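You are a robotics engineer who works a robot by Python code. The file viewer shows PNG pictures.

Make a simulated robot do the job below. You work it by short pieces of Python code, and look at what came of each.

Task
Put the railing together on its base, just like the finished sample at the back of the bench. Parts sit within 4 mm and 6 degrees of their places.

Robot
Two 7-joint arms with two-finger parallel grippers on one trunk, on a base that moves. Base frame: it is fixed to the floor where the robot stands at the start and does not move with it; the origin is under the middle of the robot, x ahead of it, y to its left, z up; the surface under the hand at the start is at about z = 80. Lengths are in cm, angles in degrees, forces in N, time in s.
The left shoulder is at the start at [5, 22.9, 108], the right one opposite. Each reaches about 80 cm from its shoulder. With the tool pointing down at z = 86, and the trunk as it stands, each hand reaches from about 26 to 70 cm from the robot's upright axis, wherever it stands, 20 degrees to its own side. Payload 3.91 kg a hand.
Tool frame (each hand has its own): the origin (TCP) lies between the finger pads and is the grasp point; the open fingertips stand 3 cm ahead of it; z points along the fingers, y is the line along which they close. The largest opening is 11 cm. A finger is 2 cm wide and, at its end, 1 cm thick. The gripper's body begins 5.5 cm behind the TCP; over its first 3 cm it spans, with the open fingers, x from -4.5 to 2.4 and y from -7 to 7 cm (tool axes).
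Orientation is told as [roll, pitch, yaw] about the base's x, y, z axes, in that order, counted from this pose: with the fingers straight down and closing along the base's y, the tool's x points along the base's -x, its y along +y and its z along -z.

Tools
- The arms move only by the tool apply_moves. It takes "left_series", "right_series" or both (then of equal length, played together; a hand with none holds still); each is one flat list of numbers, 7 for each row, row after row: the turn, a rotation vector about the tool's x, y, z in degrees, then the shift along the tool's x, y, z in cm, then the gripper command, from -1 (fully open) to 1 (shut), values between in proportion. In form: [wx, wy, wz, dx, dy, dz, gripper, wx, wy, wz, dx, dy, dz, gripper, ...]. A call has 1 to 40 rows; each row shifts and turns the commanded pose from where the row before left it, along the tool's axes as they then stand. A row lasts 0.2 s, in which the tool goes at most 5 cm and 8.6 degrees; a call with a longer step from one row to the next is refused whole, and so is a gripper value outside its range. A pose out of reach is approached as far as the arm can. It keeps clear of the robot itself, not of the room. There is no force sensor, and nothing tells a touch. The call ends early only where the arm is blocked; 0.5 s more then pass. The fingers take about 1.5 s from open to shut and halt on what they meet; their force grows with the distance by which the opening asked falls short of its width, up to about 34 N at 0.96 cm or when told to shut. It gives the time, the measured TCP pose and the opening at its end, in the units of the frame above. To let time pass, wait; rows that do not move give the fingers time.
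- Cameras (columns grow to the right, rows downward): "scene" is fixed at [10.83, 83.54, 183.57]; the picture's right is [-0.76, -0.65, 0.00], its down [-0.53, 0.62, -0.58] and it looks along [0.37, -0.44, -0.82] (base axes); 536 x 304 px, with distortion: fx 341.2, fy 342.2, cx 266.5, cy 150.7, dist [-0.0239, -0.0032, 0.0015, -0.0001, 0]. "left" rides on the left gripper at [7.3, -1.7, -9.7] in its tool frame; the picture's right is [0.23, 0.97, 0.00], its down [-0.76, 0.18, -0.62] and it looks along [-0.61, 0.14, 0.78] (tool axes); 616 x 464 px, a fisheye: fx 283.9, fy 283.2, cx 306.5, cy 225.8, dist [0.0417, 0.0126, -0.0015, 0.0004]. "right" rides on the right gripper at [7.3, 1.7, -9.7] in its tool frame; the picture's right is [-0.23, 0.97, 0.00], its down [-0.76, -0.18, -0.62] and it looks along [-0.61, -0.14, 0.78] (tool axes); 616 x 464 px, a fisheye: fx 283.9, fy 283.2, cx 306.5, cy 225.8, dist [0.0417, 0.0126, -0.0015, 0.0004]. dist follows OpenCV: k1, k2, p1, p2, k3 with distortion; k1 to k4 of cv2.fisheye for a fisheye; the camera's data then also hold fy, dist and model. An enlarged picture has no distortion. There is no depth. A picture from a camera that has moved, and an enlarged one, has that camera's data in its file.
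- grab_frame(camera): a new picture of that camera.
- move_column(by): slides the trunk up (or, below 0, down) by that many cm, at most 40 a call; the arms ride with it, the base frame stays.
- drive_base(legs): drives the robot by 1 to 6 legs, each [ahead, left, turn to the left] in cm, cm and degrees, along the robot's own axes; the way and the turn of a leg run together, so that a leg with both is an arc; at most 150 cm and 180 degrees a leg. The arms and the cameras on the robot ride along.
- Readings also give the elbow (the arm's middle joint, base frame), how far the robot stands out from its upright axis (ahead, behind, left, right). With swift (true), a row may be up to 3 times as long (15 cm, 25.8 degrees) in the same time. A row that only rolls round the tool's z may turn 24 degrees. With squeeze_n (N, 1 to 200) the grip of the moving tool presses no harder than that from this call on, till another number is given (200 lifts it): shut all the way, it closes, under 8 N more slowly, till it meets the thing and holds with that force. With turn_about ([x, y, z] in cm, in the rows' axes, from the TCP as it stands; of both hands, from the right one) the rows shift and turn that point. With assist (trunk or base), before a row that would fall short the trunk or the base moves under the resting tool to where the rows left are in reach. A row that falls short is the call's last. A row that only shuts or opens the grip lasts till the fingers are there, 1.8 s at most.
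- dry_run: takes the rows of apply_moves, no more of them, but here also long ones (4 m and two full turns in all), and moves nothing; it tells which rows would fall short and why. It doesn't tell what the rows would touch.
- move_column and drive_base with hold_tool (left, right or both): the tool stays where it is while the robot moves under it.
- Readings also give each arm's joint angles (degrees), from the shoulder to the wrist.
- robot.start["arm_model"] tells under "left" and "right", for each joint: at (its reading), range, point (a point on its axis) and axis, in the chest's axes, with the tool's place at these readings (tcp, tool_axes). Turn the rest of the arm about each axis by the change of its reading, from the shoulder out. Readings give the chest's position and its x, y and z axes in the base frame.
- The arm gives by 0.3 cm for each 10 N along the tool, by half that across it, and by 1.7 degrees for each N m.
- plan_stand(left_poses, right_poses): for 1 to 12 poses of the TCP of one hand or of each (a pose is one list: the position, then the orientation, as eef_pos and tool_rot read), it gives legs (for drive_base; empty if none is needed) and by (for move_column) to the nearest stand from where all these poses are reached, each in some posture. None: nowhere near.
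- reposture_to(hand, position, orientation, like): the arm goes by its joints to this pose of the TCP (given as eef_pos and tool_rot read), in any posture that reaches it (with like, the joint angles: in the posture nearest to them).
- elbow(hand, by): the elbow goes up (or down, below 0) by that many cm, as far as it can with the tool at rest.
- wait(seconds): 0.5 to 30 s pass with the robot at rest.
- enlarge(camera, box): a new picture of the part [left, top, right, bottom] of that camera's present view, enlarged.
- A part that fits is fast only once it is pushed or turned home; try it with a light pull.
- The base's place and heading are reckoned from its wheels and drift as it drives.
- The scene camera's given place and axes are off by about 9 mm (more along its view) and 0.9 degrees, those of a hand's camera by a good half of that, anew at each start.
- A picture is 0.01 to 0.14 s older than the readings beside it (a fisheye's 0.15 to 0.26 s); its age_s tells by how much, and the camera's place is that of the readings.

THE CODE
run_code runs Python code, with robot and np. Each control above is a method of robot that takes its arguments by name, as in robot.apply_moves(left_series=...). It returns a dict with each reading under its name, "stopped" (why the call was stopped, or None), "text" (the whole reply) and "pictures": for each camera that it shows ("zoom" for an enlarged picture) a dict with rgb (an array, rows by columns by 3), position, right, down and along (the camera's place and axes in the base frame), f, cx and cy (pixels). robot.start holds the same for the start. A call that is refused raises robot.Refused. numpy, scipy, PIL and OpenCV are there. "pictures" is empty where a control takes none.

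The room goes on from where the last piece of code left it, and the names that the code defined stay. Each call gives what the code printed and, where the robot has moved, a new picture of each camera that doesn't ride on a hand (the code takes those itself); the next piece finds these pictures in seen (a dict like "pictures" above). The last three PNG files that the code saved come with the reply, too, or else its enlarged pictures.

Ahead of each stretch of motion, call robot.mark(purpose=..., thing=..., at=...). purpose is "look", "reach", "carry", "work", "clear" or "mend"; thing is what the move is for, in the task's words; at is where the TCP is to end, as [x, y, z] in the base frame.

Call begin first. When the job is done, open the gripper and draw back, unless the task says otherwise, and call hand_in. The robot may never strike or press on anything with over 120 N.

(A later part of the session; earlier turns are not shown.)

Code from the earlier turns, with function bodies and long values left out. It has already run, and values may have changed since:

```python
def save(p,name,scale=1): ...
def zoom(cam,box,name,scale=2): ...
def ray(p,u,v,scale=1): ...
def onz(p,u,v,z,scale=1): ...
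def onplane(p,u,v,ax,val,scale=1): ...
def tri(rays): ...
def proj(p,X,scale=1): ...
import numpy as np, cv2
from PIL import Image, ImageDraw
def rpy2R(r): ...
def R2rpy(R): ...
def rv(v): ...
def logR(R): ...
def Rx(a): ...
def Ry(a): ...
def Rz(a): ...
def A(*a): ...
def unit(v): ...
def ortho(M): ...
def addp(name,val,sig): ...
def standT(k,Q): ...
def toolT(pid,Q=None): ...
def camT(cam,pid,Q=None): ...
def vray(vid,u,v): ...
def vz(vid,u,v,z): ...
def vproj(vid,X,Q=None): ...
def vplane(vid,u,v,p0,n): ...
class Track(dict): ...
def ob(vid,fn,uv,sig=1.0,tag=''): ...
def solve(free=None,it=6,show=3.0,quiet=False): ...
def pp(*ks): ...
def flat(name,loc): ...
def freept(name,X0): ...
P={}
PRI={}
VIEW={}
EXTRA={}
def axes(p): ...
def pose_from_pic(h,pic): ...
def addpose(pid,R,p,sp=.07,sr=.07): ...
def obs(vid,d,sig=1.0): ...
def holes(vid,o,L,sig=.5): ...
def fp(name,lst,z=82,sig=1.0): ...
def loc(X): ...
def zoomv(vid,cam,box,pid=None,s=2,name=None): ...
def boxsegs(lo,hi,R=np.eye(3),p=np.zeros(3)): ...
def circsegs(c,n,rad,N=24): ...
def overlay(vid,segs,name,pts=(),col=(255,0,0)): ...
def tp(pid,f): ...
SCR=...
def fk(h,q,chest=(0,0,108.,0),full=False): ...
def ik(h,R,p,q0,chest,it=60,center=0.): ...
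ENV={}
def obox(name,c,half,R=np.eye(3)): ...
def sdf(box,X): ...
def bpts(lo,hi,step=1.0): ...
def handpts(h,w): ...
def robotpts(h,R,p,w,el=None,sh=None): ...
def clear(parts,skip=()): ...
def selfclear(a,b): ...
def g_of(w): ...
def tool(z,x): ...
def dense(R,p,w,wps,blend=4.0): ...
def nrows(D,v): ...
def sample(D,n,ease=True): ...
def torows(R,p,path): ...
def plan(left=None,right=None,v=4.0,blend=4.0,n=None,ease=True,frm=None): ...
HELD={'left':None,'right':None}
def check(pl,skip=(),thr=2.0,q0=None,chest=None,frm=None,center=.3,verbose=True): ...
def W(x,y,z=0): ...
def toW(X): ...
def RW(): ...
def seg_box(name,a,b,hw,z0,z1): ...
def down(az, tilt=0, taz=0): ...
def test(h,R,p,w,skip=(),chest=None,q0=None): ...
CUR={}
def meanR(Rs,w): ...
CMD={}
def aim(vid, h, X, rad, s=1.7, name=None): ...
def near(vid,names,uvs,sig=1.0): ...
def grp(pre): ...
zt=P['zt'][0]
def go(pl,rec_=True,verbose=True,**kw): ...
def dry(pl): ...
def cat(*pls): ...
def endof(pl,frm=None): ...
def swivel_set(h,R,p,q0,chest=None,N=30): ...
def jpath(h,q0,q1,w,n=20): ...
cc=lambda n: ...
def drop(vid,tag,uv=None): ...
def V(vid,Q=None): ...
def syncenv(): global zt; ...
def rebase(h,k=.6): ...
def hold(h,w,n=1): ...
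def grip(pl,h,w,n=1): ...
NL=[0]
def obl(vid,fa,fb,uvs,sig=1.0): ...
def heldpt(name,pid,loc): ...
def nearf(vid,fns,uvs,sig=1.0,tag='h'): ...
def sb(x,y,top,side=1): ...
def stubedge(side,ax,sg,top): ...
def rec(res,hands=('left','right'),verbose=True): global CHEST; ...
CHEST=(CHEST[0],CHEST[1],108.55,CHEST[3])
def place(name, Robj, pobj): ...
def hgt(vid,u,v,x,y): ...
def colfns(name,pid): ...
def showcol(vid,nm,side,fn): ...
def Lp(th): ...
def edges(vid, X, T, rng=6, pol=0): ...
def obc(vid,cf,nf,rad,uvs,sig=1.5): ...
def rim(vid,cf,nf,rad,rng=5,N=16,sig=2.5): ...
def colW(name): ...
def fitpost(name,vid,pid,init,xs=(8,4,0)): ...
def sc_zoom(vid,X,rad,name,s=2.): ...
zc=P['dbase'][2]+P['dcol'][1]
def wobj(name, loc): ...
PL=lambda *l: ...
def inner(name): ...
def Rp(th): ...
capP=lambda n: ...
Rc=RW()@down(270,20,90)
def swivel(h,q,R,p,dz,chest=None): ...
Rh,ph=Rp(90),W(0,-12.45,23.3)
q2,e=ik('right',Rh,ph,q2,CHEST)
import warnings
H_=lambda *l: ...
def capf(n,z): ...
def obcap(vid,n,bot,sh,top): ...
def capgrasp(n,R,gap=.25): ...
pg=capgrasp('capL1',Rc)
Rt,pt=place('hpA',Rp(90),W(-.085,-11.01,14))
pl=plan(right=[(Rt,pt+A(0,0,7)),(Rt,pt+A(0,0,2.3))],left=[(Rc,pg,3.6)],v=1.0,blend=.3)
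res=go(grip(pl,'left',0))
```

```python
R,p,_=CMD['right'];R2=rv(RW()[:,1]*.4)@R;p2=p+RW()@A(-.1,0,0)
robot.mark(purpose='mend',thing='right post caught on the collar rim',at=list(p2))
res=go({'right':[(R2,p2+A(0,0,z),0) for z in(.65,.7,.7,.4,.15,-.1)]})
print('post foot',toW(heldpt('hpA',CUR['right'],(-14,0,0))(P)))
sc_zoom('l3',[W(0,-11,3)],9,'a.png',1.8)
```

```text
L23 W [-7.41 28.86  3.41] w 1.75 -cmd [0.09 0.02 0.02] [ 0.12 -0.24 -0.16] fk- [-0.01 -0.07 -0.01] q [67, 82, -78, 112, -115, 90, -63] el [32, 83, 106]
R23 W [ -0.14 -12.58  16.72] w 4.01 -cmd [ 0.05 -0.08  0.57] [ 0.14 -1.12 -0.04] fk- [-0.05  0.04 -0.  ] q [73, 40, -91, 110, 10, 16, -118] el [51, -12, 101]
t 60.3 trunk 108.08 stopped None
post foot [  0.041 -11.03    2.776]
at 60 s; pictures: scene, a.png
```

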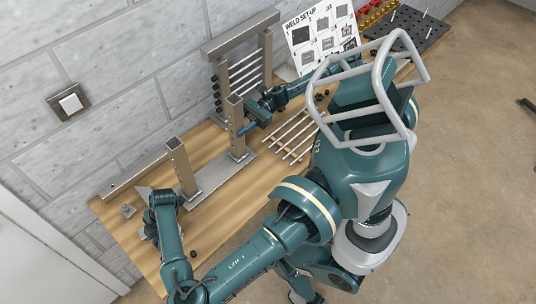

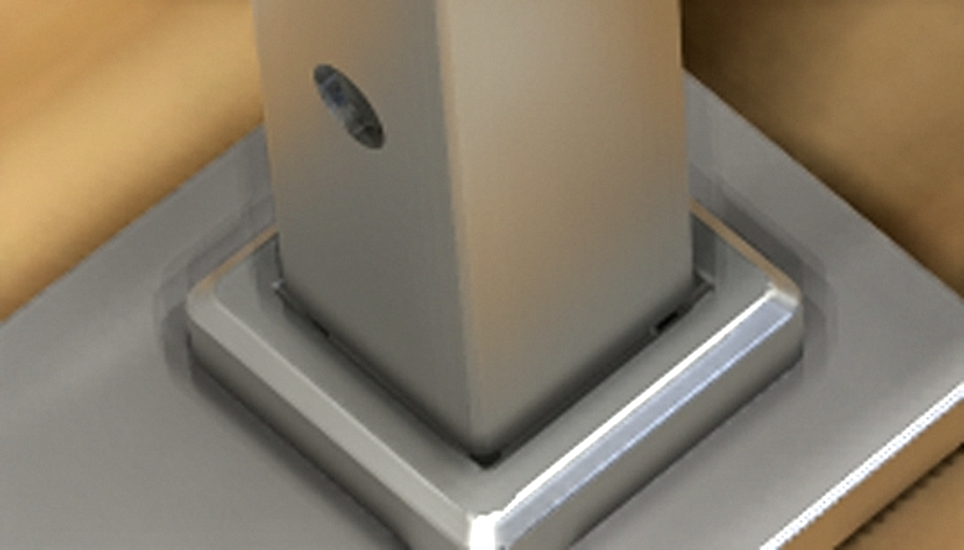

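```python
R,p,_=CMD['right'];R2=rv(RW()[:,1]*.35)@R;p2=p+RW()@A(-.05,.05,0)
res=go({'right':[(R2,p2+A(0,0,z),0) for z in(.6,.9,.9,.9)]})
print('post foot',toW(heldpt('hpA',CUR['right'],(-14,0,0))(P)),toW(heldpt('hpA',CUR['right'],(14,0,0))(P)))
sc_zoom('l4',[W(0,-11,3)],9,'a.png',1.8)
```

```text
L24 W [-7.32 28.76  3.51] w 1.75 -cmd [ 0.18 -0.09  0.11] [ 0.15 -0.24 -0.17] fk- [-0.07 -0.02 -0.02] q [67, 82, -78, 112, -115, 90, -63] el [32, 83, 106]
R24 W [ -0.04 -12.44  16.91] w 4.01 -cmd [ 0.2   0.   -0.14] [-0.28 -0.64 -0.26] fk- [-0.03 -0.02 -0.01] q [74, 40, -92, 110, 10, 15, -116] el [51, -12, 101]
t 61.2 trunk 108.05 stopped None
post foot [ -0.049 -10.998   2.953] [ -0.002 -10.887  30.953]
at 61 s; pictures: scene, a.png
```

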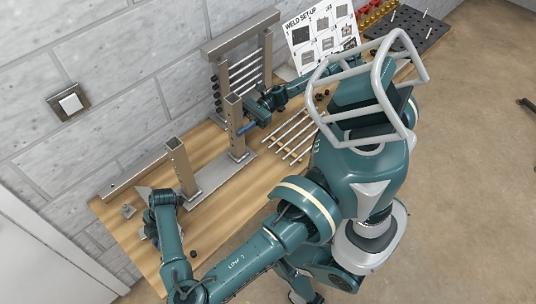

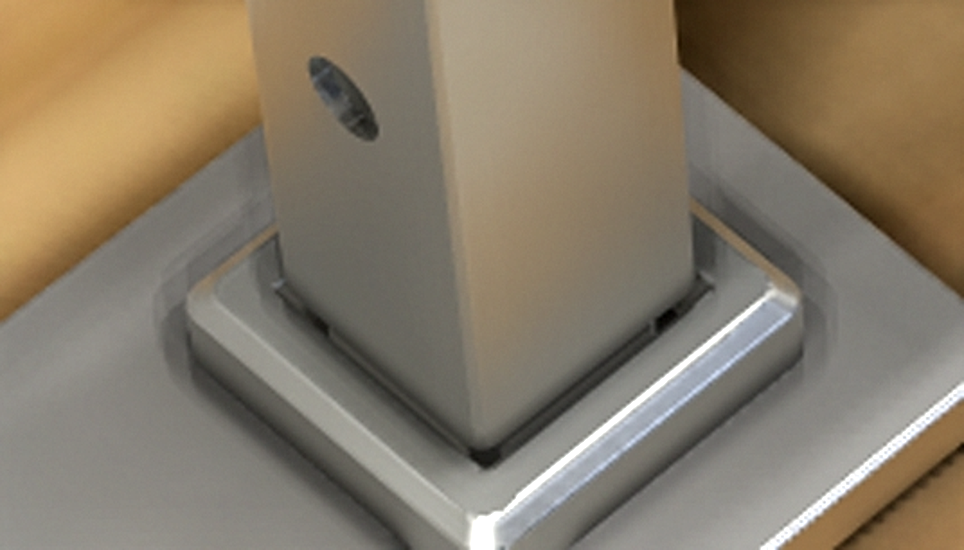

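```python
R,p,_=CMD['right']
res=go({'right':[(R,p+A(0,0,z),0) for z in(-.2,-.4,-.6,-.85)]})
print('post foot',toW(heldpt('hpA',CUR['right'],(-14,0,0))(P)),toW(heldpt('hpA',CUR['right'],(14,0,0))(P)))
sc_zoom('l5',[W(0,-11,3)],9,'a.png',1.8)
```

```text
L25 W [-7.41 28.73  3.45] w 1.75 -cmd [ 0.08 -0.1   0.05] [ 0.15 -0.28 -0.19] fk- [0.03 0.01 0.01] q [67, 82, -78, 112, -115, 90, -63] el [32, 83, 106]
R25 W [ -0.16 -12.54  16.76] w 4.01 -cmd [ 0.07 -0.09  0.55] [ 0.12 -1.55 -0.13] fk- [ 0.   -0.01 -0.02] q [73, 40, -91, 110, 9, 16, -117] el [51, -12, 101]
t 62.3 trunk 108.07 stopped None
post foot [  0.038 -10.987   2.812] [ -0.345 -11.101  30.809]
at 62 s; pictures: scene, a.png
```

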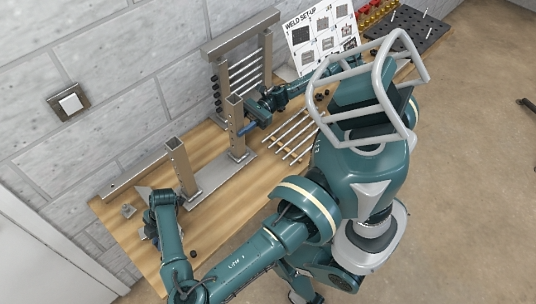

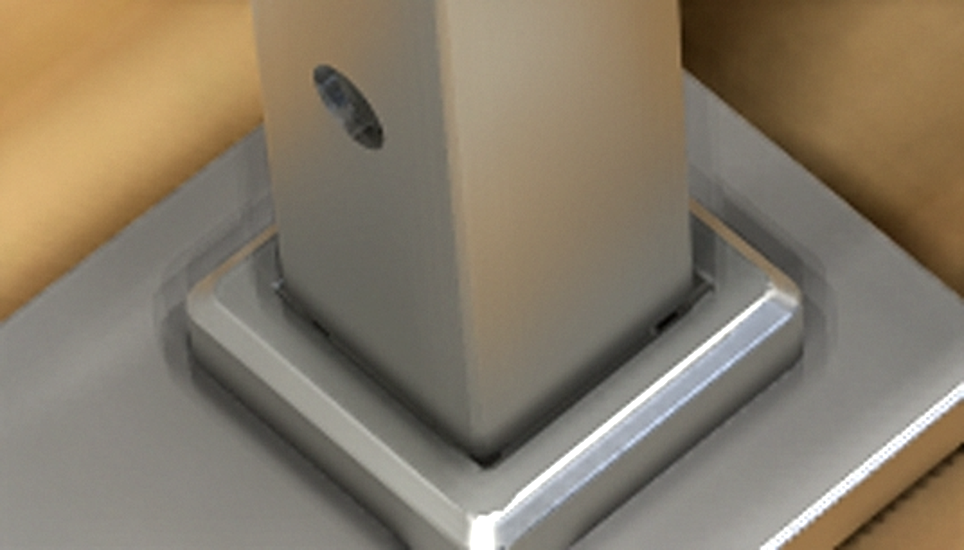

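```python
def rectify(vid,x0,x1,y0,y1,z,res=200):
    xs=np.linspace(x1,x0,int((x1-x0)*res));ys=np.linspace(y1,y0,int((y1-y0)*res));G=np.stack(np.meshgrid(xs,ys,indexing='ij'),-1).reshape(-1,2)
    X=W(0,0,z)+np.c_[G,np.zeros(len(G))]@RW().T;uv=proj(V(vid),X).reshape(len(xs),len(ys),2).astype(np.float32)
    return cv2.remap(VIEW[vid]['pic']['rgb'],uv[...,0],uv[...,1],cv2.INTER_CUBIC),xs,ys
ims=[]
for vid,yc in(('l5',-11),('g6',11),('h4',11)):
    im,xs,ys=rectify(vid,-2.8,2.6,yc-2.7,yc+2.7,zc,90);ims.append(im)
    g=im.mean(2);i0=np.abs(ys-yc)<1;j0=np.abs(xs)<1
    fr=g[:,i0].mean(1);lf=g[j0].mean(0)
    k=(xs<-1.6)&(xs>-2.45);print(vid,'front',[(round(x,2),int(v)) for x,v in zip(xs[k][::4].tolist(),fr[k][::4])])
    k=(ys>yc+1.6)&(ys<yc+2.45);print(vid,'left',[(round(y-yc,2),int(v)) for y,v in zip(ys[k][::4].tolist(),lf[k][::4])])
Image.fromarray(np.clip(np.hstack(ims)*1.5,0,255).astype(np.uint8)).save('a.png')
```

```text
l5 front [(-1.61, 110), (-1.65, 108), (-1.7, 106), (-1.74, 104), (-1.79, 98), (-1.83, 92), (-1.88, 84), (-1.92, 78), (-1.96, 72), (-2.01, 69), (-2.05, 64), (-2.1, 62), (-2.14, 63), (-2.19, 62), (-2.23, 90), (-2.28, 105), (-2.32, 106), (-2.37, 111), (-2.41, 117)]
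l5 left [(2.44, 105), (2.4, 103), (2.35, 98), (2.31, 94), (2.26, 87), (2.22, 79), (2.18, 74), (2.13, 71), (2.09, 62), (2.04, 62), (2.0, 64), (1.95, 65), (1.91, 71), (1.86, 78), (1.82, 84), (1.77, 89), (1.73, 93), (1.68, 96), (1.64, 97)]
g6 front [(-1.61, 113), (-1.65, 113), (-1.7, 111), (-1.74, 108), (-1.79, 104), (-1.83, 97), (-1.88, 88), (-1.92, 78), (-1.96, 74), (-2.01, 64), (-2.05, 61), (-2.1, 69), (-2.14, 64), (-2.19, 65), (-2.23, 93), (-2.28, 127), (-2.32, 128), (-2.37, 130), (-2.41, 132)]
g6 left [(2.44, 112), (2.4, 109), (2.35, 102), (2.31, 100), (2.26, 92), (2.22, 78), (2.18, 67), (2.13, 55), (2.09, 47), (2.04, 49), (2.0, 57), (1.95, 74), (1.91, 83), (1.86, 91), (1.82, 96), (1.77, 97), (1.73, 98), (1.68, 98), (1.64, 99)]
h4 front [(-1.61, 113), (-1.65, 113), (-1.7, 112), (-1.74, 111), (-1.79, 108), (-1.83, 104), (-1.88, 98), (-1.92, 90), (-1.96, 83), (-2.01, 76), (-2.05, 71), (-2.1, 67), (-2.14, 62), (-2.19, 61), (-2.23, 90), (-2.28, 122), (-2.32, 123), (-2.37, 127), (-2.41, 130)]
h4 left [(2.44, 109), (2.4, 102), (2.35, 98), (2.31, 94), (2.26, 78), (2.22, 71), (2.18, 64), (2.13, 63), (2.09, 67), (2.04, 62), (2.0, 70), (1.95, 81), (1.91, 89), (1.86, 94), (1.82, 96), (1.77, 97), (1.73, 97), (1.68, 98), (1.64, 98)]
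at 62 s; pictures: a.png
```

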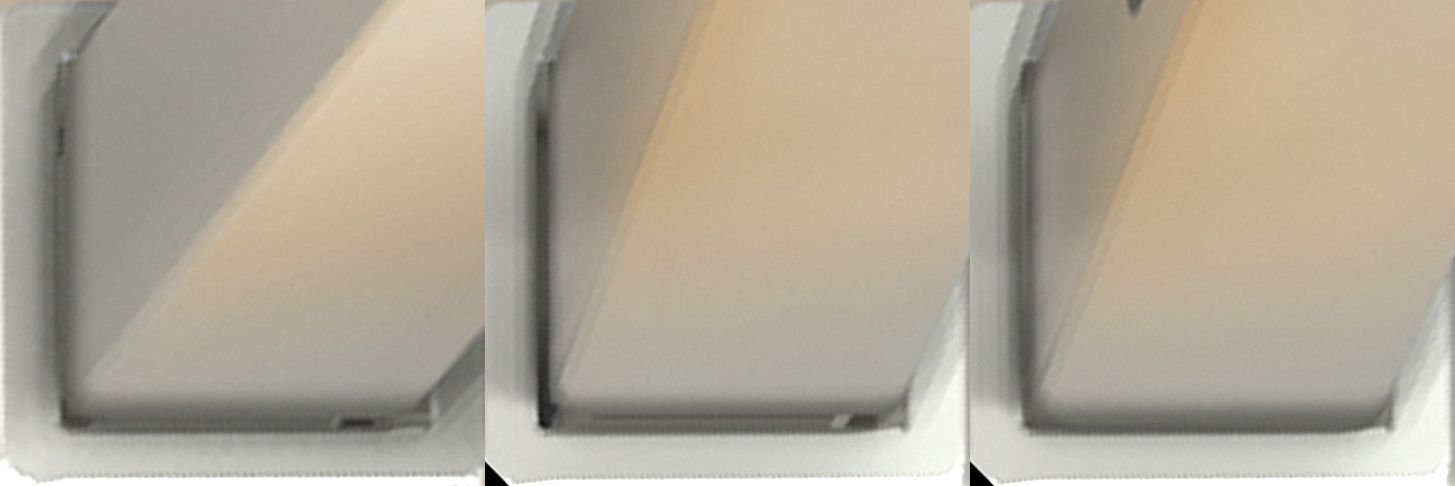

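```python
R,p,_=CMD['right'];X_,Y_=RW()[:,0],RW()[:,1];p2=p+X_*.15
def wig(ry,rx,rz,z): return (rv(Y_*ry+X_*rx+A(0,0,rz))@R,p2+A(0,0,z),0)
path=[wig(.5,0,0,.75),wig(.9,.4,0,.85),wig(.9,.6,0,.5),wig(.9,.6,.8,.35),wig(.9,.2,.4,.35),wig(.9,-.3,-.4,.35),wig(.9,0,-.8,.3),wig(.9,.4,0,.2),wig(.9,.3,0,.05)]
res=go({'right':path})
print('post foot',toW(heldpt('hpA',CUR['right'],(-14,0,0))(P)),toW(heldpt('hpA',CUR['right'],(14,0,0))(P)))
aim('l6','scene',[W(0,-11,3)],9)
im,xs,ys=rectify('l6',-2.8,2.6,-13.7,-8.3,zc,90);Image.fromarray(np.clip(im*1.5,0,255).astype(np.uint8)).save('a.png')
```

```text
L26 W [-7.37 28.74  3.43] w 1.75 -cmd [ 0.12 -0.1   0.04] [ 0.15 -0.22 -0.19] fk- [0.   0.02 0.02] q [67, 82, -78, 112, -115, 90, -63] el [32, 83, 106]
R26 W [  0.05 -12.44  16.16] w 4.01 -cmd [ 0.14  0.   -0.1 ] [-0.18 -0.99 -0.44] fk- [-0.03 -0.03 -0.01] q [72, 40, -91, 110, 9, 16, -117] el [51, -12, 100]
t 64.3 trunk 108.01 stopped None
post foot [ -0.091 -10.898   2.209] [  0.223 -10.997  30.207]
at 64 s; pictures: scene, a.png
```

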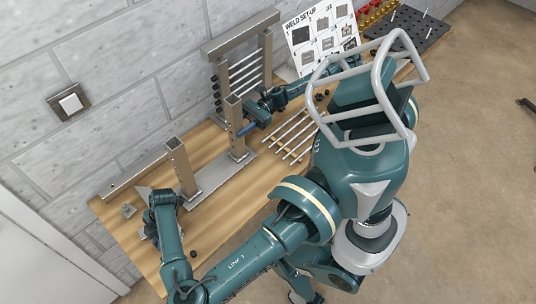

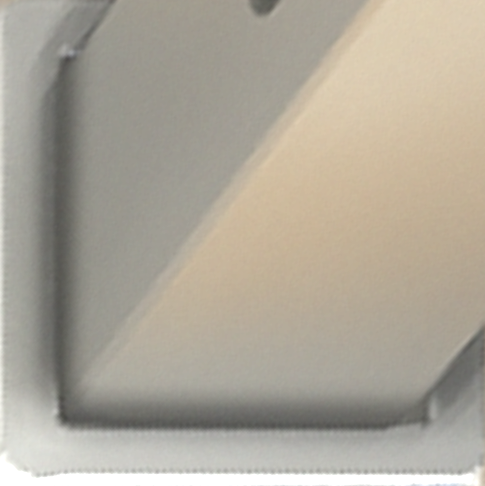

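```python
Rt,pt=place('hpA',Rp(90),W(-.03,-10.98,14))
robot.mark(purpose='work',thing='right post pushed home',at=list(pt+A(0,0,1.4)))
res=go({'right':[(Rt,pt+A(0,0,z),0) for z in(1.9,1.4,.9,.6,.6,1.25,1.25)]})
print('post foot',toW(heldpt('hpA',CUR['right'],(-14,0,0))(P)),toW(heldpt('hpA',CUR['right'],(14,0,0))(P)))
HELD['right']=None;obox('postR',W(0,-11,15.35),(2,2,14),RW());del ENV['capL1']
def wl(vid,L,z): return np.round([toW(vz(vid,u,v,zt+z))[:2] for u,v in L],2).tolist()
print('heads b4',[toW(tri([vray('b4',*a),vray('z8',*b)])[0]) for a,b in[((129,753),(95,471)),((224,737),(127,606)),((322,719),(154,732)),((422,701),(177,843)),((523,684),(198,941))]])
print('strip',wl('b4',[(492,496),(527,489),(535,546),(507,553),(266,543),(291,596)],1.8))
print('head inner/outer',wl('b4',[(497,675),(546,662),(503,699),(551,689)],1.8))
print('tips',wl('b3',[(478,265),(628,215),(790,161),(966,106)],1.8))
```

```text
L27 W [-7.39 28.73  3.44] w 1.75 -cmd [ 0.11 -0.11  0.05] [ 0.15 -0.22 -0.19] fk- [0.02 0.03 0.04] q [67, 82, -78, 112, -115, 90, -63] el [32, 83, 106]
R27 W [ -0.04 -12.5   15.46] w 4.01 -cmd [-0.   -0.03  0.25] [ 0.09 -0.22  0.06] fk- [-0.02  0.02 -0.04] q [71, 40, -91, 109, 8, 17, -117] el [51, -12, 100]
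t 65.8 trunk 108.04 stopped None
post foot [  0.02  -10.984   1.506] [ -0.087 -11.035  29.506]
heads b4 [array([-16.639, -48.735,   1.991]), array([-13.061, -48.721,   1.947]), array([ -9.393, -48.707,   1.973]), array([ -5.79 , -48.724,   1.937]), array([ -2.261, -48.754,   1.877])]
strip [[-1.55, -43.41], [-0.49, -43.41], [-0.69, -44.88], [-1.58, -44.92], [-8.71, -43.46], [-8.67, -44.97]]
head inner/outer [[-3.05, -48.36], [-1.32, -48.23], [-3.1, -49.16], [-1.4, -49.11]]
tips [[-2.24, -20.6], [-5.76, -20.64], [-9.36, -20.67], [-13.06, -20.63]]
at 66 s; pictures: scene
```

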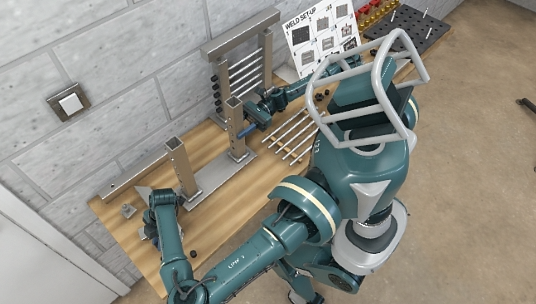

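```python
R,p,_=CMD['right'];robot.mark(purpose='clear',thing='right post',at=list(p))
res=go({'right':[(R,p+A(0,0,.15),6.2)]})
addp('pR',[0,-11,1.4,0,0,0],A(.15,.15,.1,.1,.1,1));PR=lambda *l:wobj('pR',l)
EXTRA['samez']=lambda Q:(Q['pR'][2]-Q['pL'][2])/.2
zoomv('m1','right',[200,0,405,290],CUR['right'],1.)
def rims(vid,cn,free,rng0=14):
    for rng in(rng0,5):
        keys=set(EXTRA);n=[rim(vid,c,n_,lambda Q:Q['rhole'][0],rng) for c,n_ in cn];solve(free=free,quiet=True)
        if rng>5:
            for k in set(EXTRA)-keys: del EXTRA[k]
    return n
print(rims('m1',[(PR(0,-2,z),PR(0,-3,z)) for z in(22,18,14)],['pR']))
sc_zoom('m2',[W(0,-11,3),W(0,-11,29)],8,'a.png',2.4);pp('pR')
```

```text
L28 W [-7.42 28.73  3.46] w 1.75 -cmd [ 0.08 -0.11  0.07] [ 0.15 -0.23 -0.2 ] fk- [0.01 0.02 0.03] q [67, 82, -78, 112, -115, 90, -63] el [32, 83, 106]
R28 W [ -0.11 -12.38  15.38] w 6.18 -cmd [-0.07  0.1   0.03] [ 0.09 -0.21 -0.04] fk- [ 0.01 -0.   -0.04] q [71, 40, -90, 109, 8, 17, -117] el [51, -12, 99]
t 67.2 trunk 108.1 stopped None
[16, 16, 16]
pR [ -0.022 -11.033   1.458  -0.008   0.035  -0.078] +- [0.044 0.043 0.017 0.098 0.089 0.951]
at 67 s; pictures: scene, a.png
```

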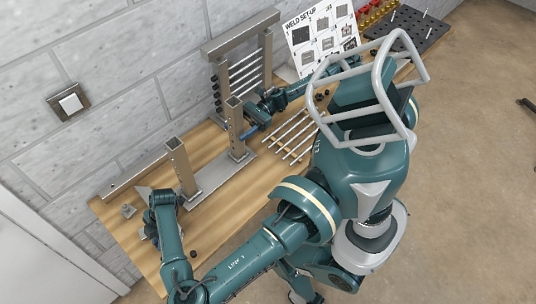

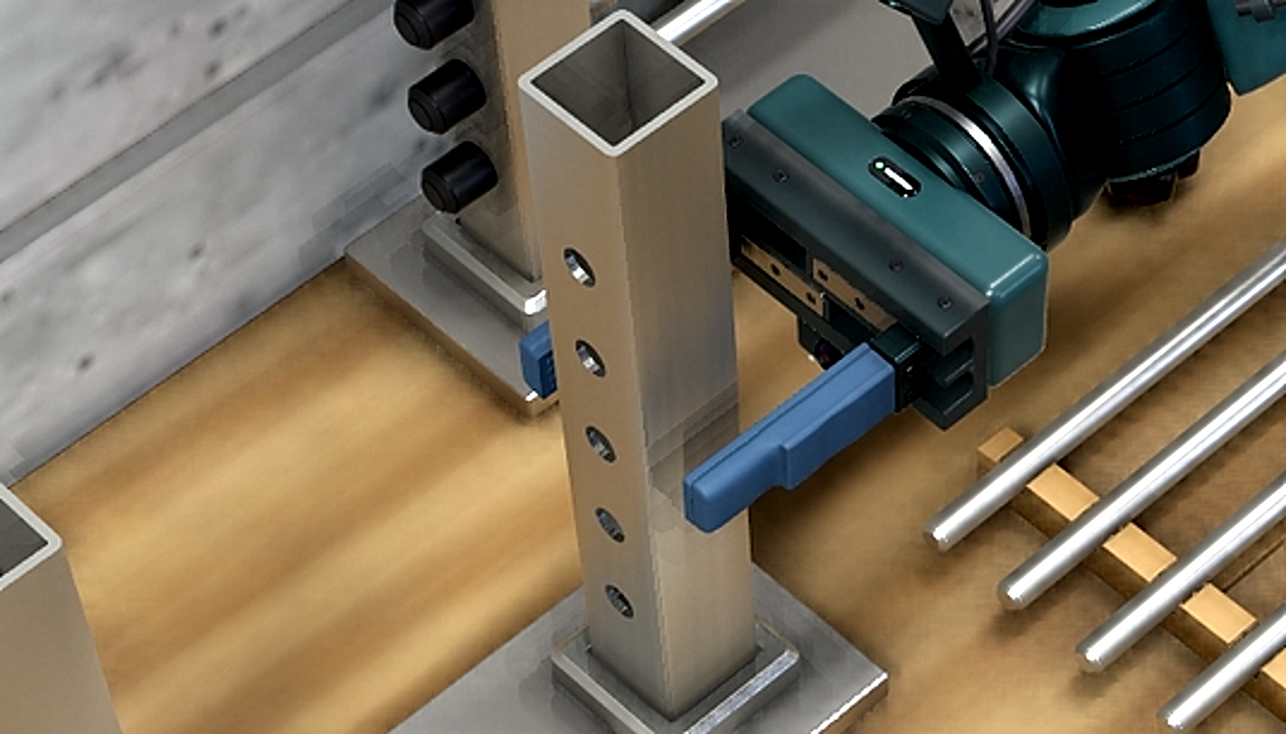

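```python
for f,uv in zip(SCR,[(945,303),(897,266),(781,176),(735,141)]): ob('m2',tp('R28',f),uv,.7,'screw')
ob('m2',tp('R28',lambda Q:Q['led']),(879,165),.7,'led')
nearf('m2',inner('pR'),[(529,83),(622,21),(707,80),(614,145)],1.)
nearf('m2',[PR(0,2,6+4*i) for i in range(5)],[(578,267),(590,358),(600,444),(610,524),(619,601)],.7)
solve(it=6);pp('pR','pL','pose_R28','zt','dbase','cam_right');syncenv()
BARX=[-16.62+3.595*i for i in range(5)]
for i in range(5): obox('bar%d'%i,W(BARX[i],-34.9,1.85),(.55,14.3,.55),RW());obox('head%d'%i,W(BARX[i],-48.75,1.85),(.87,.45,.87),RW())
obox('strip1',W(-9.5,-44.2,.9),(8.9,.75,.9),RW())
# cap in the left hand: its mouth centre and axis in tool frame
addp('hcap1',[0,0,0,0,0,0],A(.3,.03,.3,.3,1.5,.3))
Rg,pg_=toolT('L22');m_=Rg.T@(capP('capL1')-pg_);m_[1]=0;Rcap=Rg.T@down(270+P['base'][2]);e=np.r_[m_,0,logR(Rcap)[1],0];print(e);P['hcap1'][:]=e;PRI['hcap1']=(e.copy(),A(.15,.03,.06,.3,1.,.3))
def obhcap(vid,name,pid,sh,top,bot=None):
    f=lambda z:heldpt(name,pid,lambda Q:(0,0,-z(Q)));up=f(lambda Q:9.)
    if sh: obc(vid,f(lambda Q:Q['dcap'][2]),up,lambda Q:Q['dcap'][0],sh,3)
    if top: obc(vid,f(lambda Q:Q['hcap'][0]),up,lambda Q:Q['dcap'][1],top,3)
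    if bot: obc(vid,f(lambda Q:0.),up,lambda Q:Q['dcap'][0],bot,3)
obhcap('l2','hcap1','L22',[(300,422),(380,408),(450,425),(500,465)],[(298,515),(375,477),(460,527),(390,572)])
solve(free=['hcap1']);pp('hcap1')
HZ=lambda i:7.43+4*i
Rt,pt=place('hcap1',Lp(90),W(0,18,HZ(0)));print(toW(pt))
HELD['left']=dict(w=1.75,pts=bpts((-1,-1,-2),(1,1,0))@rv(P['hcap1'][3:]).T+P['hcap1'][:3])
Rv=RW()@down(90)
def barpose(i): return W(BARX[i],-46.5,3.5)
R,p,_=CMD['right']
pR=[(R,p+RW()@A(0,-6.5,0),6.2),(Rp(50),W(-3,-30,15),4),(Rv,W(BARX[4],-45,11),2.8),(Rv,barpose(4)+A(0,0,3.5),2.8)]
pL=[(None,CMD['left'][1]+A(0,0,5.5)),(Lp(30),W(-3,25,12)),(Rt,pt+A(0,2,2)),(Rt,pt)]
pl=plan(left=pL,right=pR,v=3.6,blend=3)
check(pl,thr=3);dry(pl)
```

```text
m2 0:3 3:4 2:2 1:1
m2 4:2 3:1 2:1 1:0 0:1
rms 0.63 n 1021 []
pR [ -0.    -11.015   1.443  -0.005   0.006   0.147] +- [0.038 0.039 0.045 0.083 0.081 0.436]
pL [ 0.052 10.999  1.422 -0.024 -0.023 -0.244] +- [0.049 0.045 0.046 0.089 0.086 0.568]
pose_R28 [ 0.02   0.022 -0.019  0.001 -0.009  0.004] +- [0.031 0.034 0.036 0.05  0.049 0.049]
zt [80.037] +- [0.031]
dbase [15.924  4.925  1.314] +- [0.017 0.01  0.023]
cam_right [-0.301  0.245 -1.278  0.326  0.285 -0.207] +- [0.012 0.024 0.031 0.061 0.05  0.043]
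[ 0.381  0.     3.489  0.    20.137  0.   ]
rms 0.63 n 1029 []
hcap1 [ 0.352 -0.001  3.46  -0.024 19.135  0.004] +- [0.045 0.017 0.054 0.284 0.733 0.3  ]
[-0.003 21.385  8.231]
rows 19 ikerr {'left': 0.0, 'right': 0.01} self 26.4 ('cam', 'finger', 0)
  near: ['r postR-finger 1.1@0', 'l table-held 1.2@0', 'l table-finger 1.4@0', 'r head3-finger 1.6@18', 'l capL2-finger 1.6@0', 'r head4-finger 1.6@18', 'r bar3-finger 1.7@18', 'r bar4-finger 1.8@18', 'l sadLp-body 1.9@18', 'l endL-finger 2.0@0', 'r strip1-finger 2.3@18', 'l mitreL-finger 2.4@0']
  left q end [61.0, 66.0, -72.0, 59.0, -27.0, 97.0, -107.0] margin [95.0, 64.0, 70.0, 31.0, 50.0, 15.0, 65.0] elbow [39.0, 80.0, 102.0]
  right q end [107.0, 68.0, -114.0, 123.0, -89.0, 80.0, -32.0] margin [45.0, 65.0, 17.0, 19.0, 75.0, 34.0, 56.0] elbow [40.0, -22.0, 111.0]
dry: every row is in reach
at 67 s; pictures: scene
```

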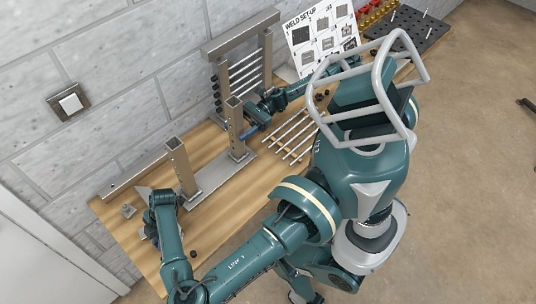

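```python
Rt,pt=place('hcap1',Lp(90),W(0,17.5,HZ(0)))
pL=[(None,CMD['left'][1]+A(0,0,5.5)),(Lp(30),W(-3,25,12)),(Rt,pt+A(0,1.5,2)),(Rt,pt)]
pl=plan(left=pL,right=pR,v=3.6,blend=3)
robot.mark(purpose='reach',thing='first bar; left hand brings the first cap',at=list(barpose(4)))
res=go(pl)
aim('n1','right',[W(BARX[4],-50,1.8),W(BARX[4],-40,1.8)],45,1.6,'a.png')
aim('n2','left',[W(0,13,4),W(0,13,18),W(0,19,7)],40,1.6,'b.png')
```

```text
L29 W [ 0.08 20.83  8.24] w 1.75 -cmd [ 0.07 -0.06  0.01] [0.08 0.01 0.03] fk- [ 0.   -0.02 -0.  ] q [59, 66, -68, 61, -28, 97, -106] el [39, 80, 101]
R29 W [ -2.23 -46.58   6.99] w 2.77 -cmd [ 0.01 -0.08 -0.01] [-0.02 -0.23 -0.1 ] fk- [-0.01 -0.01 -0.03] q [127, 63, -137, 123, -84, 70, -33] el [40, -21, 116]
t 71.6 trunk 107.95 stopped None
at 72 s; pictures: scene, a.png, b.png
```

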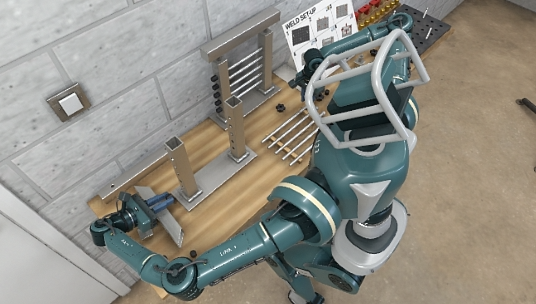

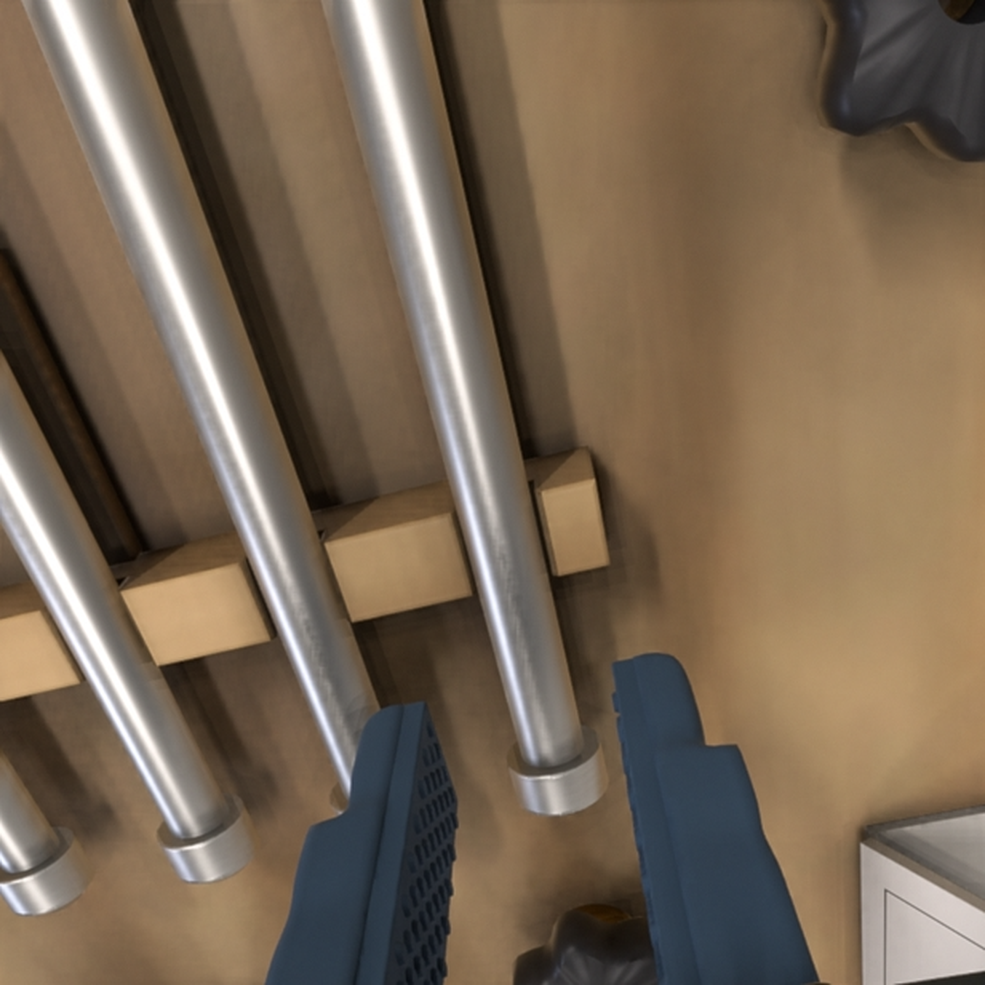

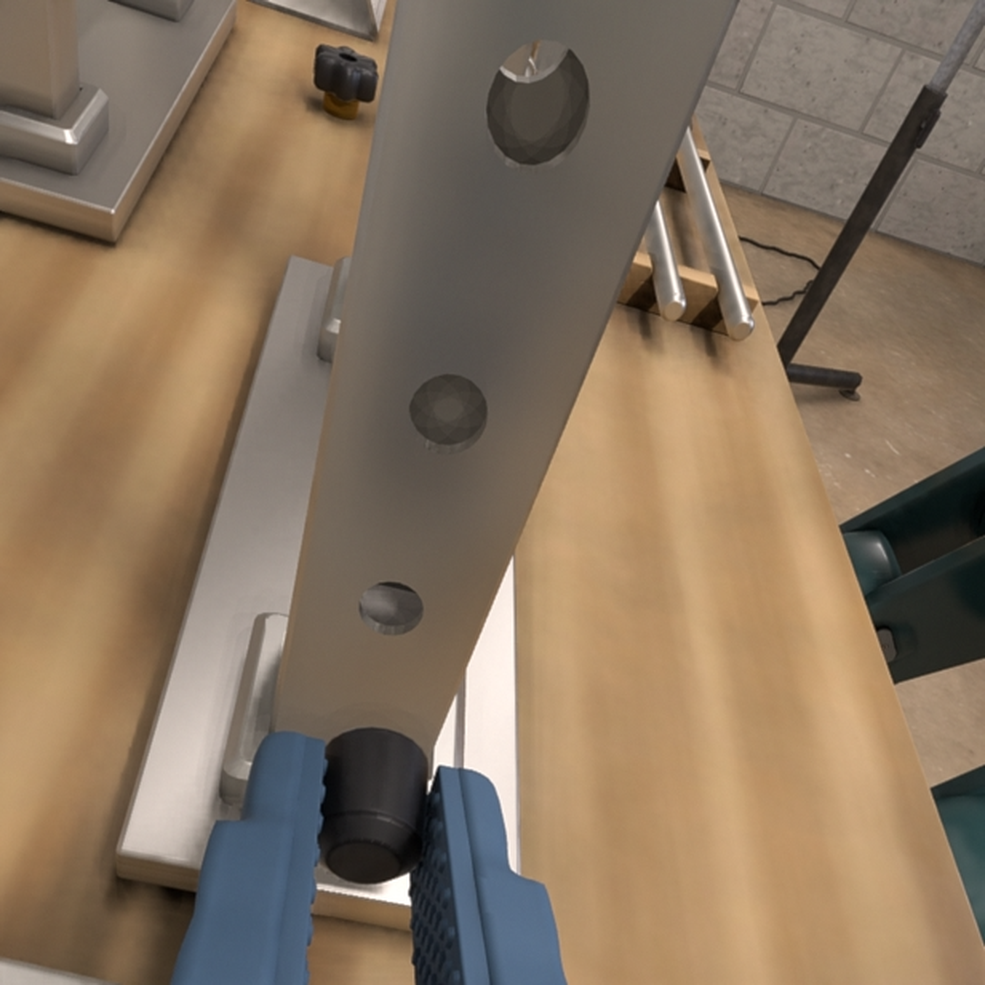

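```python
addp('dbar',[.55,.87,.9,27.7],A(.06,.06,.15,.4))  # shank r, head r, head length, shank length
def obcyl(vid,fa,fb,rad,uvs,sig=1.5):
    uvs=np.array(uvs,float)
    if len(uvs)==0: return
    def f(Q):
        q=V(vid,Q);a=fa(Q);t=unit(fb(Q)-a);o=q['position'];D=np.array([ray(q,u,v,VIEW[vid]['s'])[1] for u,v in uvs]);N=np.cross(D,t);N/=np.linalg.norm(N,axis=1)[:,None]
        d=np.abs(N@(a-o));dist=np.linalg.norm(np.cross(a-o,t))/np.linalg.norm(np.cross(D,t),axis=1)
        return (d-(rad(Q) if callable(rad) else rad))*q['f']/dist/sig
    NL[0]+=1;EXTRA['Y%d_%s'%(NL[0],vid)]=f
def silh(vid,a,b,r_):
    o=V(vid)['position'];t=unit(b-a);w=(o-a)-t*((o-a)@t);d=np.linalg.norm(w);w/=d;n=np.cross(t,w);c=r_/d
    return [(a+r_*(c*w+sg*np.sqrt(1-c*c)*n),b+r_*(c*w+sg*np.sqrt(1-c*c)*n)) for sg in(1,-1)]
def cyl_auto(vid,fa,fb,rng=5,N=8,sig=1.5):
    uv=[]
    for a,b in silh(vid,fa(P),fb(P),P['dbar'][0]):
        e=edges(vid,np.linspace(a,b,N),np.tile(unit(b-a),(N,1)),rng)
        uv+=list(e)
    obcyl(vid,fa,fb,lambda Q:Q['dbar'][0],uv,sig);return len(uv)
RB=lambda Q:Q['dbar'][0]
addp('rb4',[-2.24,-48.3,1.85,0,0,0],A(.2,.3,.2,.1,.01,.2));B4=lambda *l:wobj('rb4',l)
obcyl('n1',B4(0,0,0),B4(0,10,0),RB,[(323,5),(397,285),(470,560),(517,735),(424,5),(484,300),(527,480),(578,725)],2)
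obc('n1',B4(0,0,0),B4(0,1,0),lambda Q:Q['dbar'][1],[(509,762),(530,778),(565,774),(598,745)],2)
obc('n1',wobj('rb4',lambda Q:(0,-Q['dbar'][2],0)),B4(0,1,0),lambda Q:Q['dbar'][1]-.08,[(522,806),(552,815),(590,803)],2)
obcyl('b3',B4(0,0,0),B4(0,10,0),RB,[(378,10),(450,245),(438,10),(495,235)],1.5)
obcyl('a3',B4(0,0,0),B4(0,10,0),RB,[(200,396),(980,264),(200,440),(990,308)],1.5)
tipf=lambda name,wf=wobj:wf(name,lambda Q:(0,Q['dbar'][3],0))
ob('m2',tipf('rb4'),(937,539),1.,'tip');ob('k2',tipf('rb4'),(897,263),1.,'tip')
print(rims('n2',[(PL(0,2,z),PL(0,3,z)) for z in(14,10,6)],['pL','pose_L29']))
solve(it=6);pp('rb4','dbar','pL','pose_L29','pose_R29')
print('strip',wl('n1',[(470,596),(352,622),(553,576),(609,564)],1.85))
```

```text
[16, 16, 16]
rms 0.62 n 1104 []
rb4 [ -2.195 -48.395   1.637  -0.031  -0.      0.119] +- [0.048 0.089 0.102 0.097 0.01  0.107]
dbar [ 0.578  0.879  0.903 27.553] +- [0.016 0.033 0.045 0.086]
pL [ 0.041 10.994  1.404 -0.031  0.014 -0.266] +- [0.043 0.042 0.041 0.085 0.081 0.564]
pose_L29 [ 0.022 -0.002  0.042 -0.007 -0.005  0.004] +- [0.03  0.038 0.032 0.05  0.049 0.05 ]
pose_R29 [-0.028  0.002 -0.     0.001  0.003  0.01 ] +- [0.036 0.044 0.045 0.05  0.05  0.049]
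strip [[-2.92, -44.96], [-5.0, -44.95], [-1.49, -44.94], [-0.55, -44.95]]
at 72 s; pictures: none, as the robot has not moved
```

```python
syncenv();BARX=[-16.6+3.6*i for i in range(5)]
def barpose(i): return W(BARX[i],-46.45,3.45)
rebase('right',.5)
pl=plan(right=[(Rv,barpose(4),2.8)],v=1.5)
res=go(grip(pl,'right',0),verbose=True)
del ENV['bar4'],ENV['head4']
# bar frame in the tool: origin at the head's inner face, y along the bar
Rg,pg_=toolT(CUR['right']);o_=Rg.T@(W(BARX[4],-48.4,1.68)-pg_);o_[1]=0;print(o_)
HELD['right']=dict(w=1.2,pts=np.vstack([bpts((0,-.55,-.55),(27.5,.55,.55),1.5),bpts((-.9,-.85,-.85),(0,.85,.85))])+o_)
def Rbar(phi): return RW()@Ry(-phi)@down(90)
def barplace(o,phi,ytip,i,R=None):
    R=Rbar(phi) if R is None else R
    return R,W(0,ytip-27.55,HZ(i))-R@o
Rt,pt=barplace(o_,55,-16,0)
pl=plan(right=[(None,CMD['right'][1]+A(0,0,4.5)),(Rt,pt+RW()@A(0,-1,1)),(Rt,pt)],v=2.5,blend=2)
check(pl,thr=2.5)
print(toW(pt))
```

```text
L30 W [ 0.07 20.89  8.28] w 1.75 -cmd [ 0.06 -0.    0.04] [0.12 0.01 0.11] fk- [-0.02  0.    0.  ] q [59, 66, -68, 61, -28, 97, -105] el [39, 80, 101]
R30 W [ -2.25 -46.5    3.47] w 1.11 -cmd [-0.05 -0.05  0.02] [ 0.03 -0.36 -0.07] fk- [-0.01 -0.01 -0.01] q [118, 64, -134, 122, -89, 68, -31] el [41, -21, 113]
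t 73.3 trunk 107.72 stopped None
[-1.901  0.     1.791]
rows 17 ikerr {'right': 5.48} self 33.6 ('held', 'held', 16)
  near: ['r strip1-held 0.1@0', 'r strip2-held 0.3@0', 'r strip1-finger 0.5@0', 'r head3-finger 1.1@0', 'r bar3-finger 1.3@0', 'r table-finger 1.3@0', 'r table-held 1.6@0', 'r head3-held 1.9@0', 'r bar3-held 2.2@0']
  right q end [89.0, 70.0, -115.0, 144.0, -164.0, 81.0, 9.0] margin [55.0, 71.0, 19.0, 0.0, 0.0, 34.0, 140.0] elbow [39.0, -22.0, 107.0]
[ -1.467 -41.649   8.457]
at 73 s; pictures: scene
```

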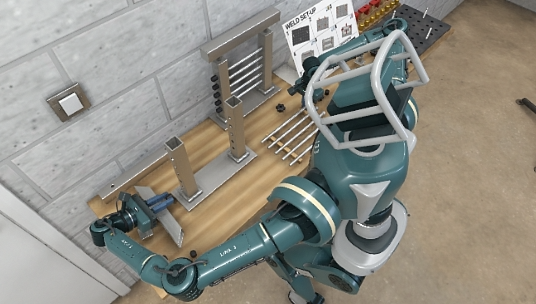

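```python
def barpath(o,Rin,i,y0,y1,n,phi=lambda y:np.interp(y,[-9,5.5],[10,57]),off=lambda y:A(0,0,0),w=0):
    out=[]
    for y in np.linspace(y0,y1,n+1)[1:]:
        R=Rbar(phi(y))@Rin.T;out.append((R,W(0,y-27.55,HZ(i))+RW()@off(y)-R@o,w))
    return out
for i in(0,2,4):
    Rt,pt=barplace(o_,10,-16,i)
    pl=plan(right=[(None,CMD['right'][1]+A(0,0,4.5)),(Rt,pt+RW()@A(0,-1,.5)),(Rt,pt)],v=2.5,blend=2)
    pl['right']+=barpath(o_,np.eye(3),i,-16,11.5,14)
    check(pl,thr=2.5,skip=(('postR','held'),('postL','held'),'strip1','strip2','table','head3','bar3'))
```

```text
rows 21 ikerr {'right': 0.01} self 6.1 ('held', 'held', 20)
  near: ['r postR-finger -0.2@20', 'r stubR-finger 0.5@20', 'r postR-body 0.5@20', 'r stubR-held 1.3@15', 'r stubL-held 1.3@19']
  right q end [104.0, -4.0, -117.0, 117.0, -135.0, 96.0, 44.0] margin [55.0, 19.0, 19.0, 11.0, 22.0, 15.0, 128.0] elbow [57.0, 11.0, 114.0]
rows 23 ikerr {'right': 0.01} self 8.7 ('held', 'held', 22)
  near: ['r postR-finger -0.2@22', 'r postR-body 0.5@22']
  right q end [118.0, -2.0, -110.0, 120.0, -122.0, 93.0, 40.0] margin [52.0, 21.0, 19.0, 11.0, 37.0, 20.0, 132.0] elbow [55.0, 9.0, 122.0]
rows 26 ikerr {'right': 0.01} self 15.1 ('cam', 'held', 25)
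  near: ['r postR-finger -0.2@25', 'r postR-body 2.4@25']
  right q end [129.0, 2.0, -104.0, 118.0, -110.0, 90.0, 31.0] margin [41.0, 25.0, 19.0, 14.0, 51.0, 18.0, 140.0] elbow [51.0, 7.0, 127.0]
at 73 s; pictures: none, as the robot has not moved
```

```python
Rt,pt=barplace(o_,10,-16,0)
pl=plan(right=[(None,CMD['right'][1]+A(0,0,4.)),(Rt,pt+RW()@A(0,-1,.4)),(Rt,pt)],v=2.,blend=1.5)
robot.mark(purpose='carry',thing='first bar through the lowest holes',at=list(barplace(o_,62,11,0)[1]))
res=go(pl)
addp('hb0',[*o_,0,0,0],A(.1,.02,.1,.01,2,.15))
def hb(name,pid,s_): return heldpt(name,pid,lambda Q:(s_ if s_!='tip' else Q['dbar'][3],0,0))
def barsegs(vid,name,pid):
    a,b=hb(name,pid,0)(P),hb(name,pid,'tip')(P);return silh(vid,a,b,P['dbar'][0])+circsegs(b,b-a,P['dbar'][0]-.15)+circsegs(a,b-a,P['dbar'][1])
aim('o1','scene',[W(0,-11,7),W(0,-30,7)],8,2.4);overlay('o1',barsegs('o1','hb0',CUR['right']),'a.png')
zoomv('o2','right',[200,0,400,260],CUR['right'],1.5);overlay('o2',barsegs('o2','hb0',CUR['right']),'b.png')
```

```text
L31 W [ 0.07 20.89  8.27] w 1.75 -cmd [ 0.06 -0.    0.03] [ 0.14 -0.    0.09] fk- [-0.02  0.01 -0.  ] q [59, 66, -68, 61, -28, 97, -106] el [39, 80, 101]
R31 W [ -0.34 -41.61   9.14] w 1.1 -cmd [-0.03  0.04 -0.06] [-0.14 -0.19 -0.27] fk- [-0.01 -0.01 -0.02] q [115, 60, -119, 126, -94, 74, -20] el [43, -19, 114]
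t 75.2 trunk 107.99 stopped None
at 75 s; pictures: scene, a.png, b.png
```

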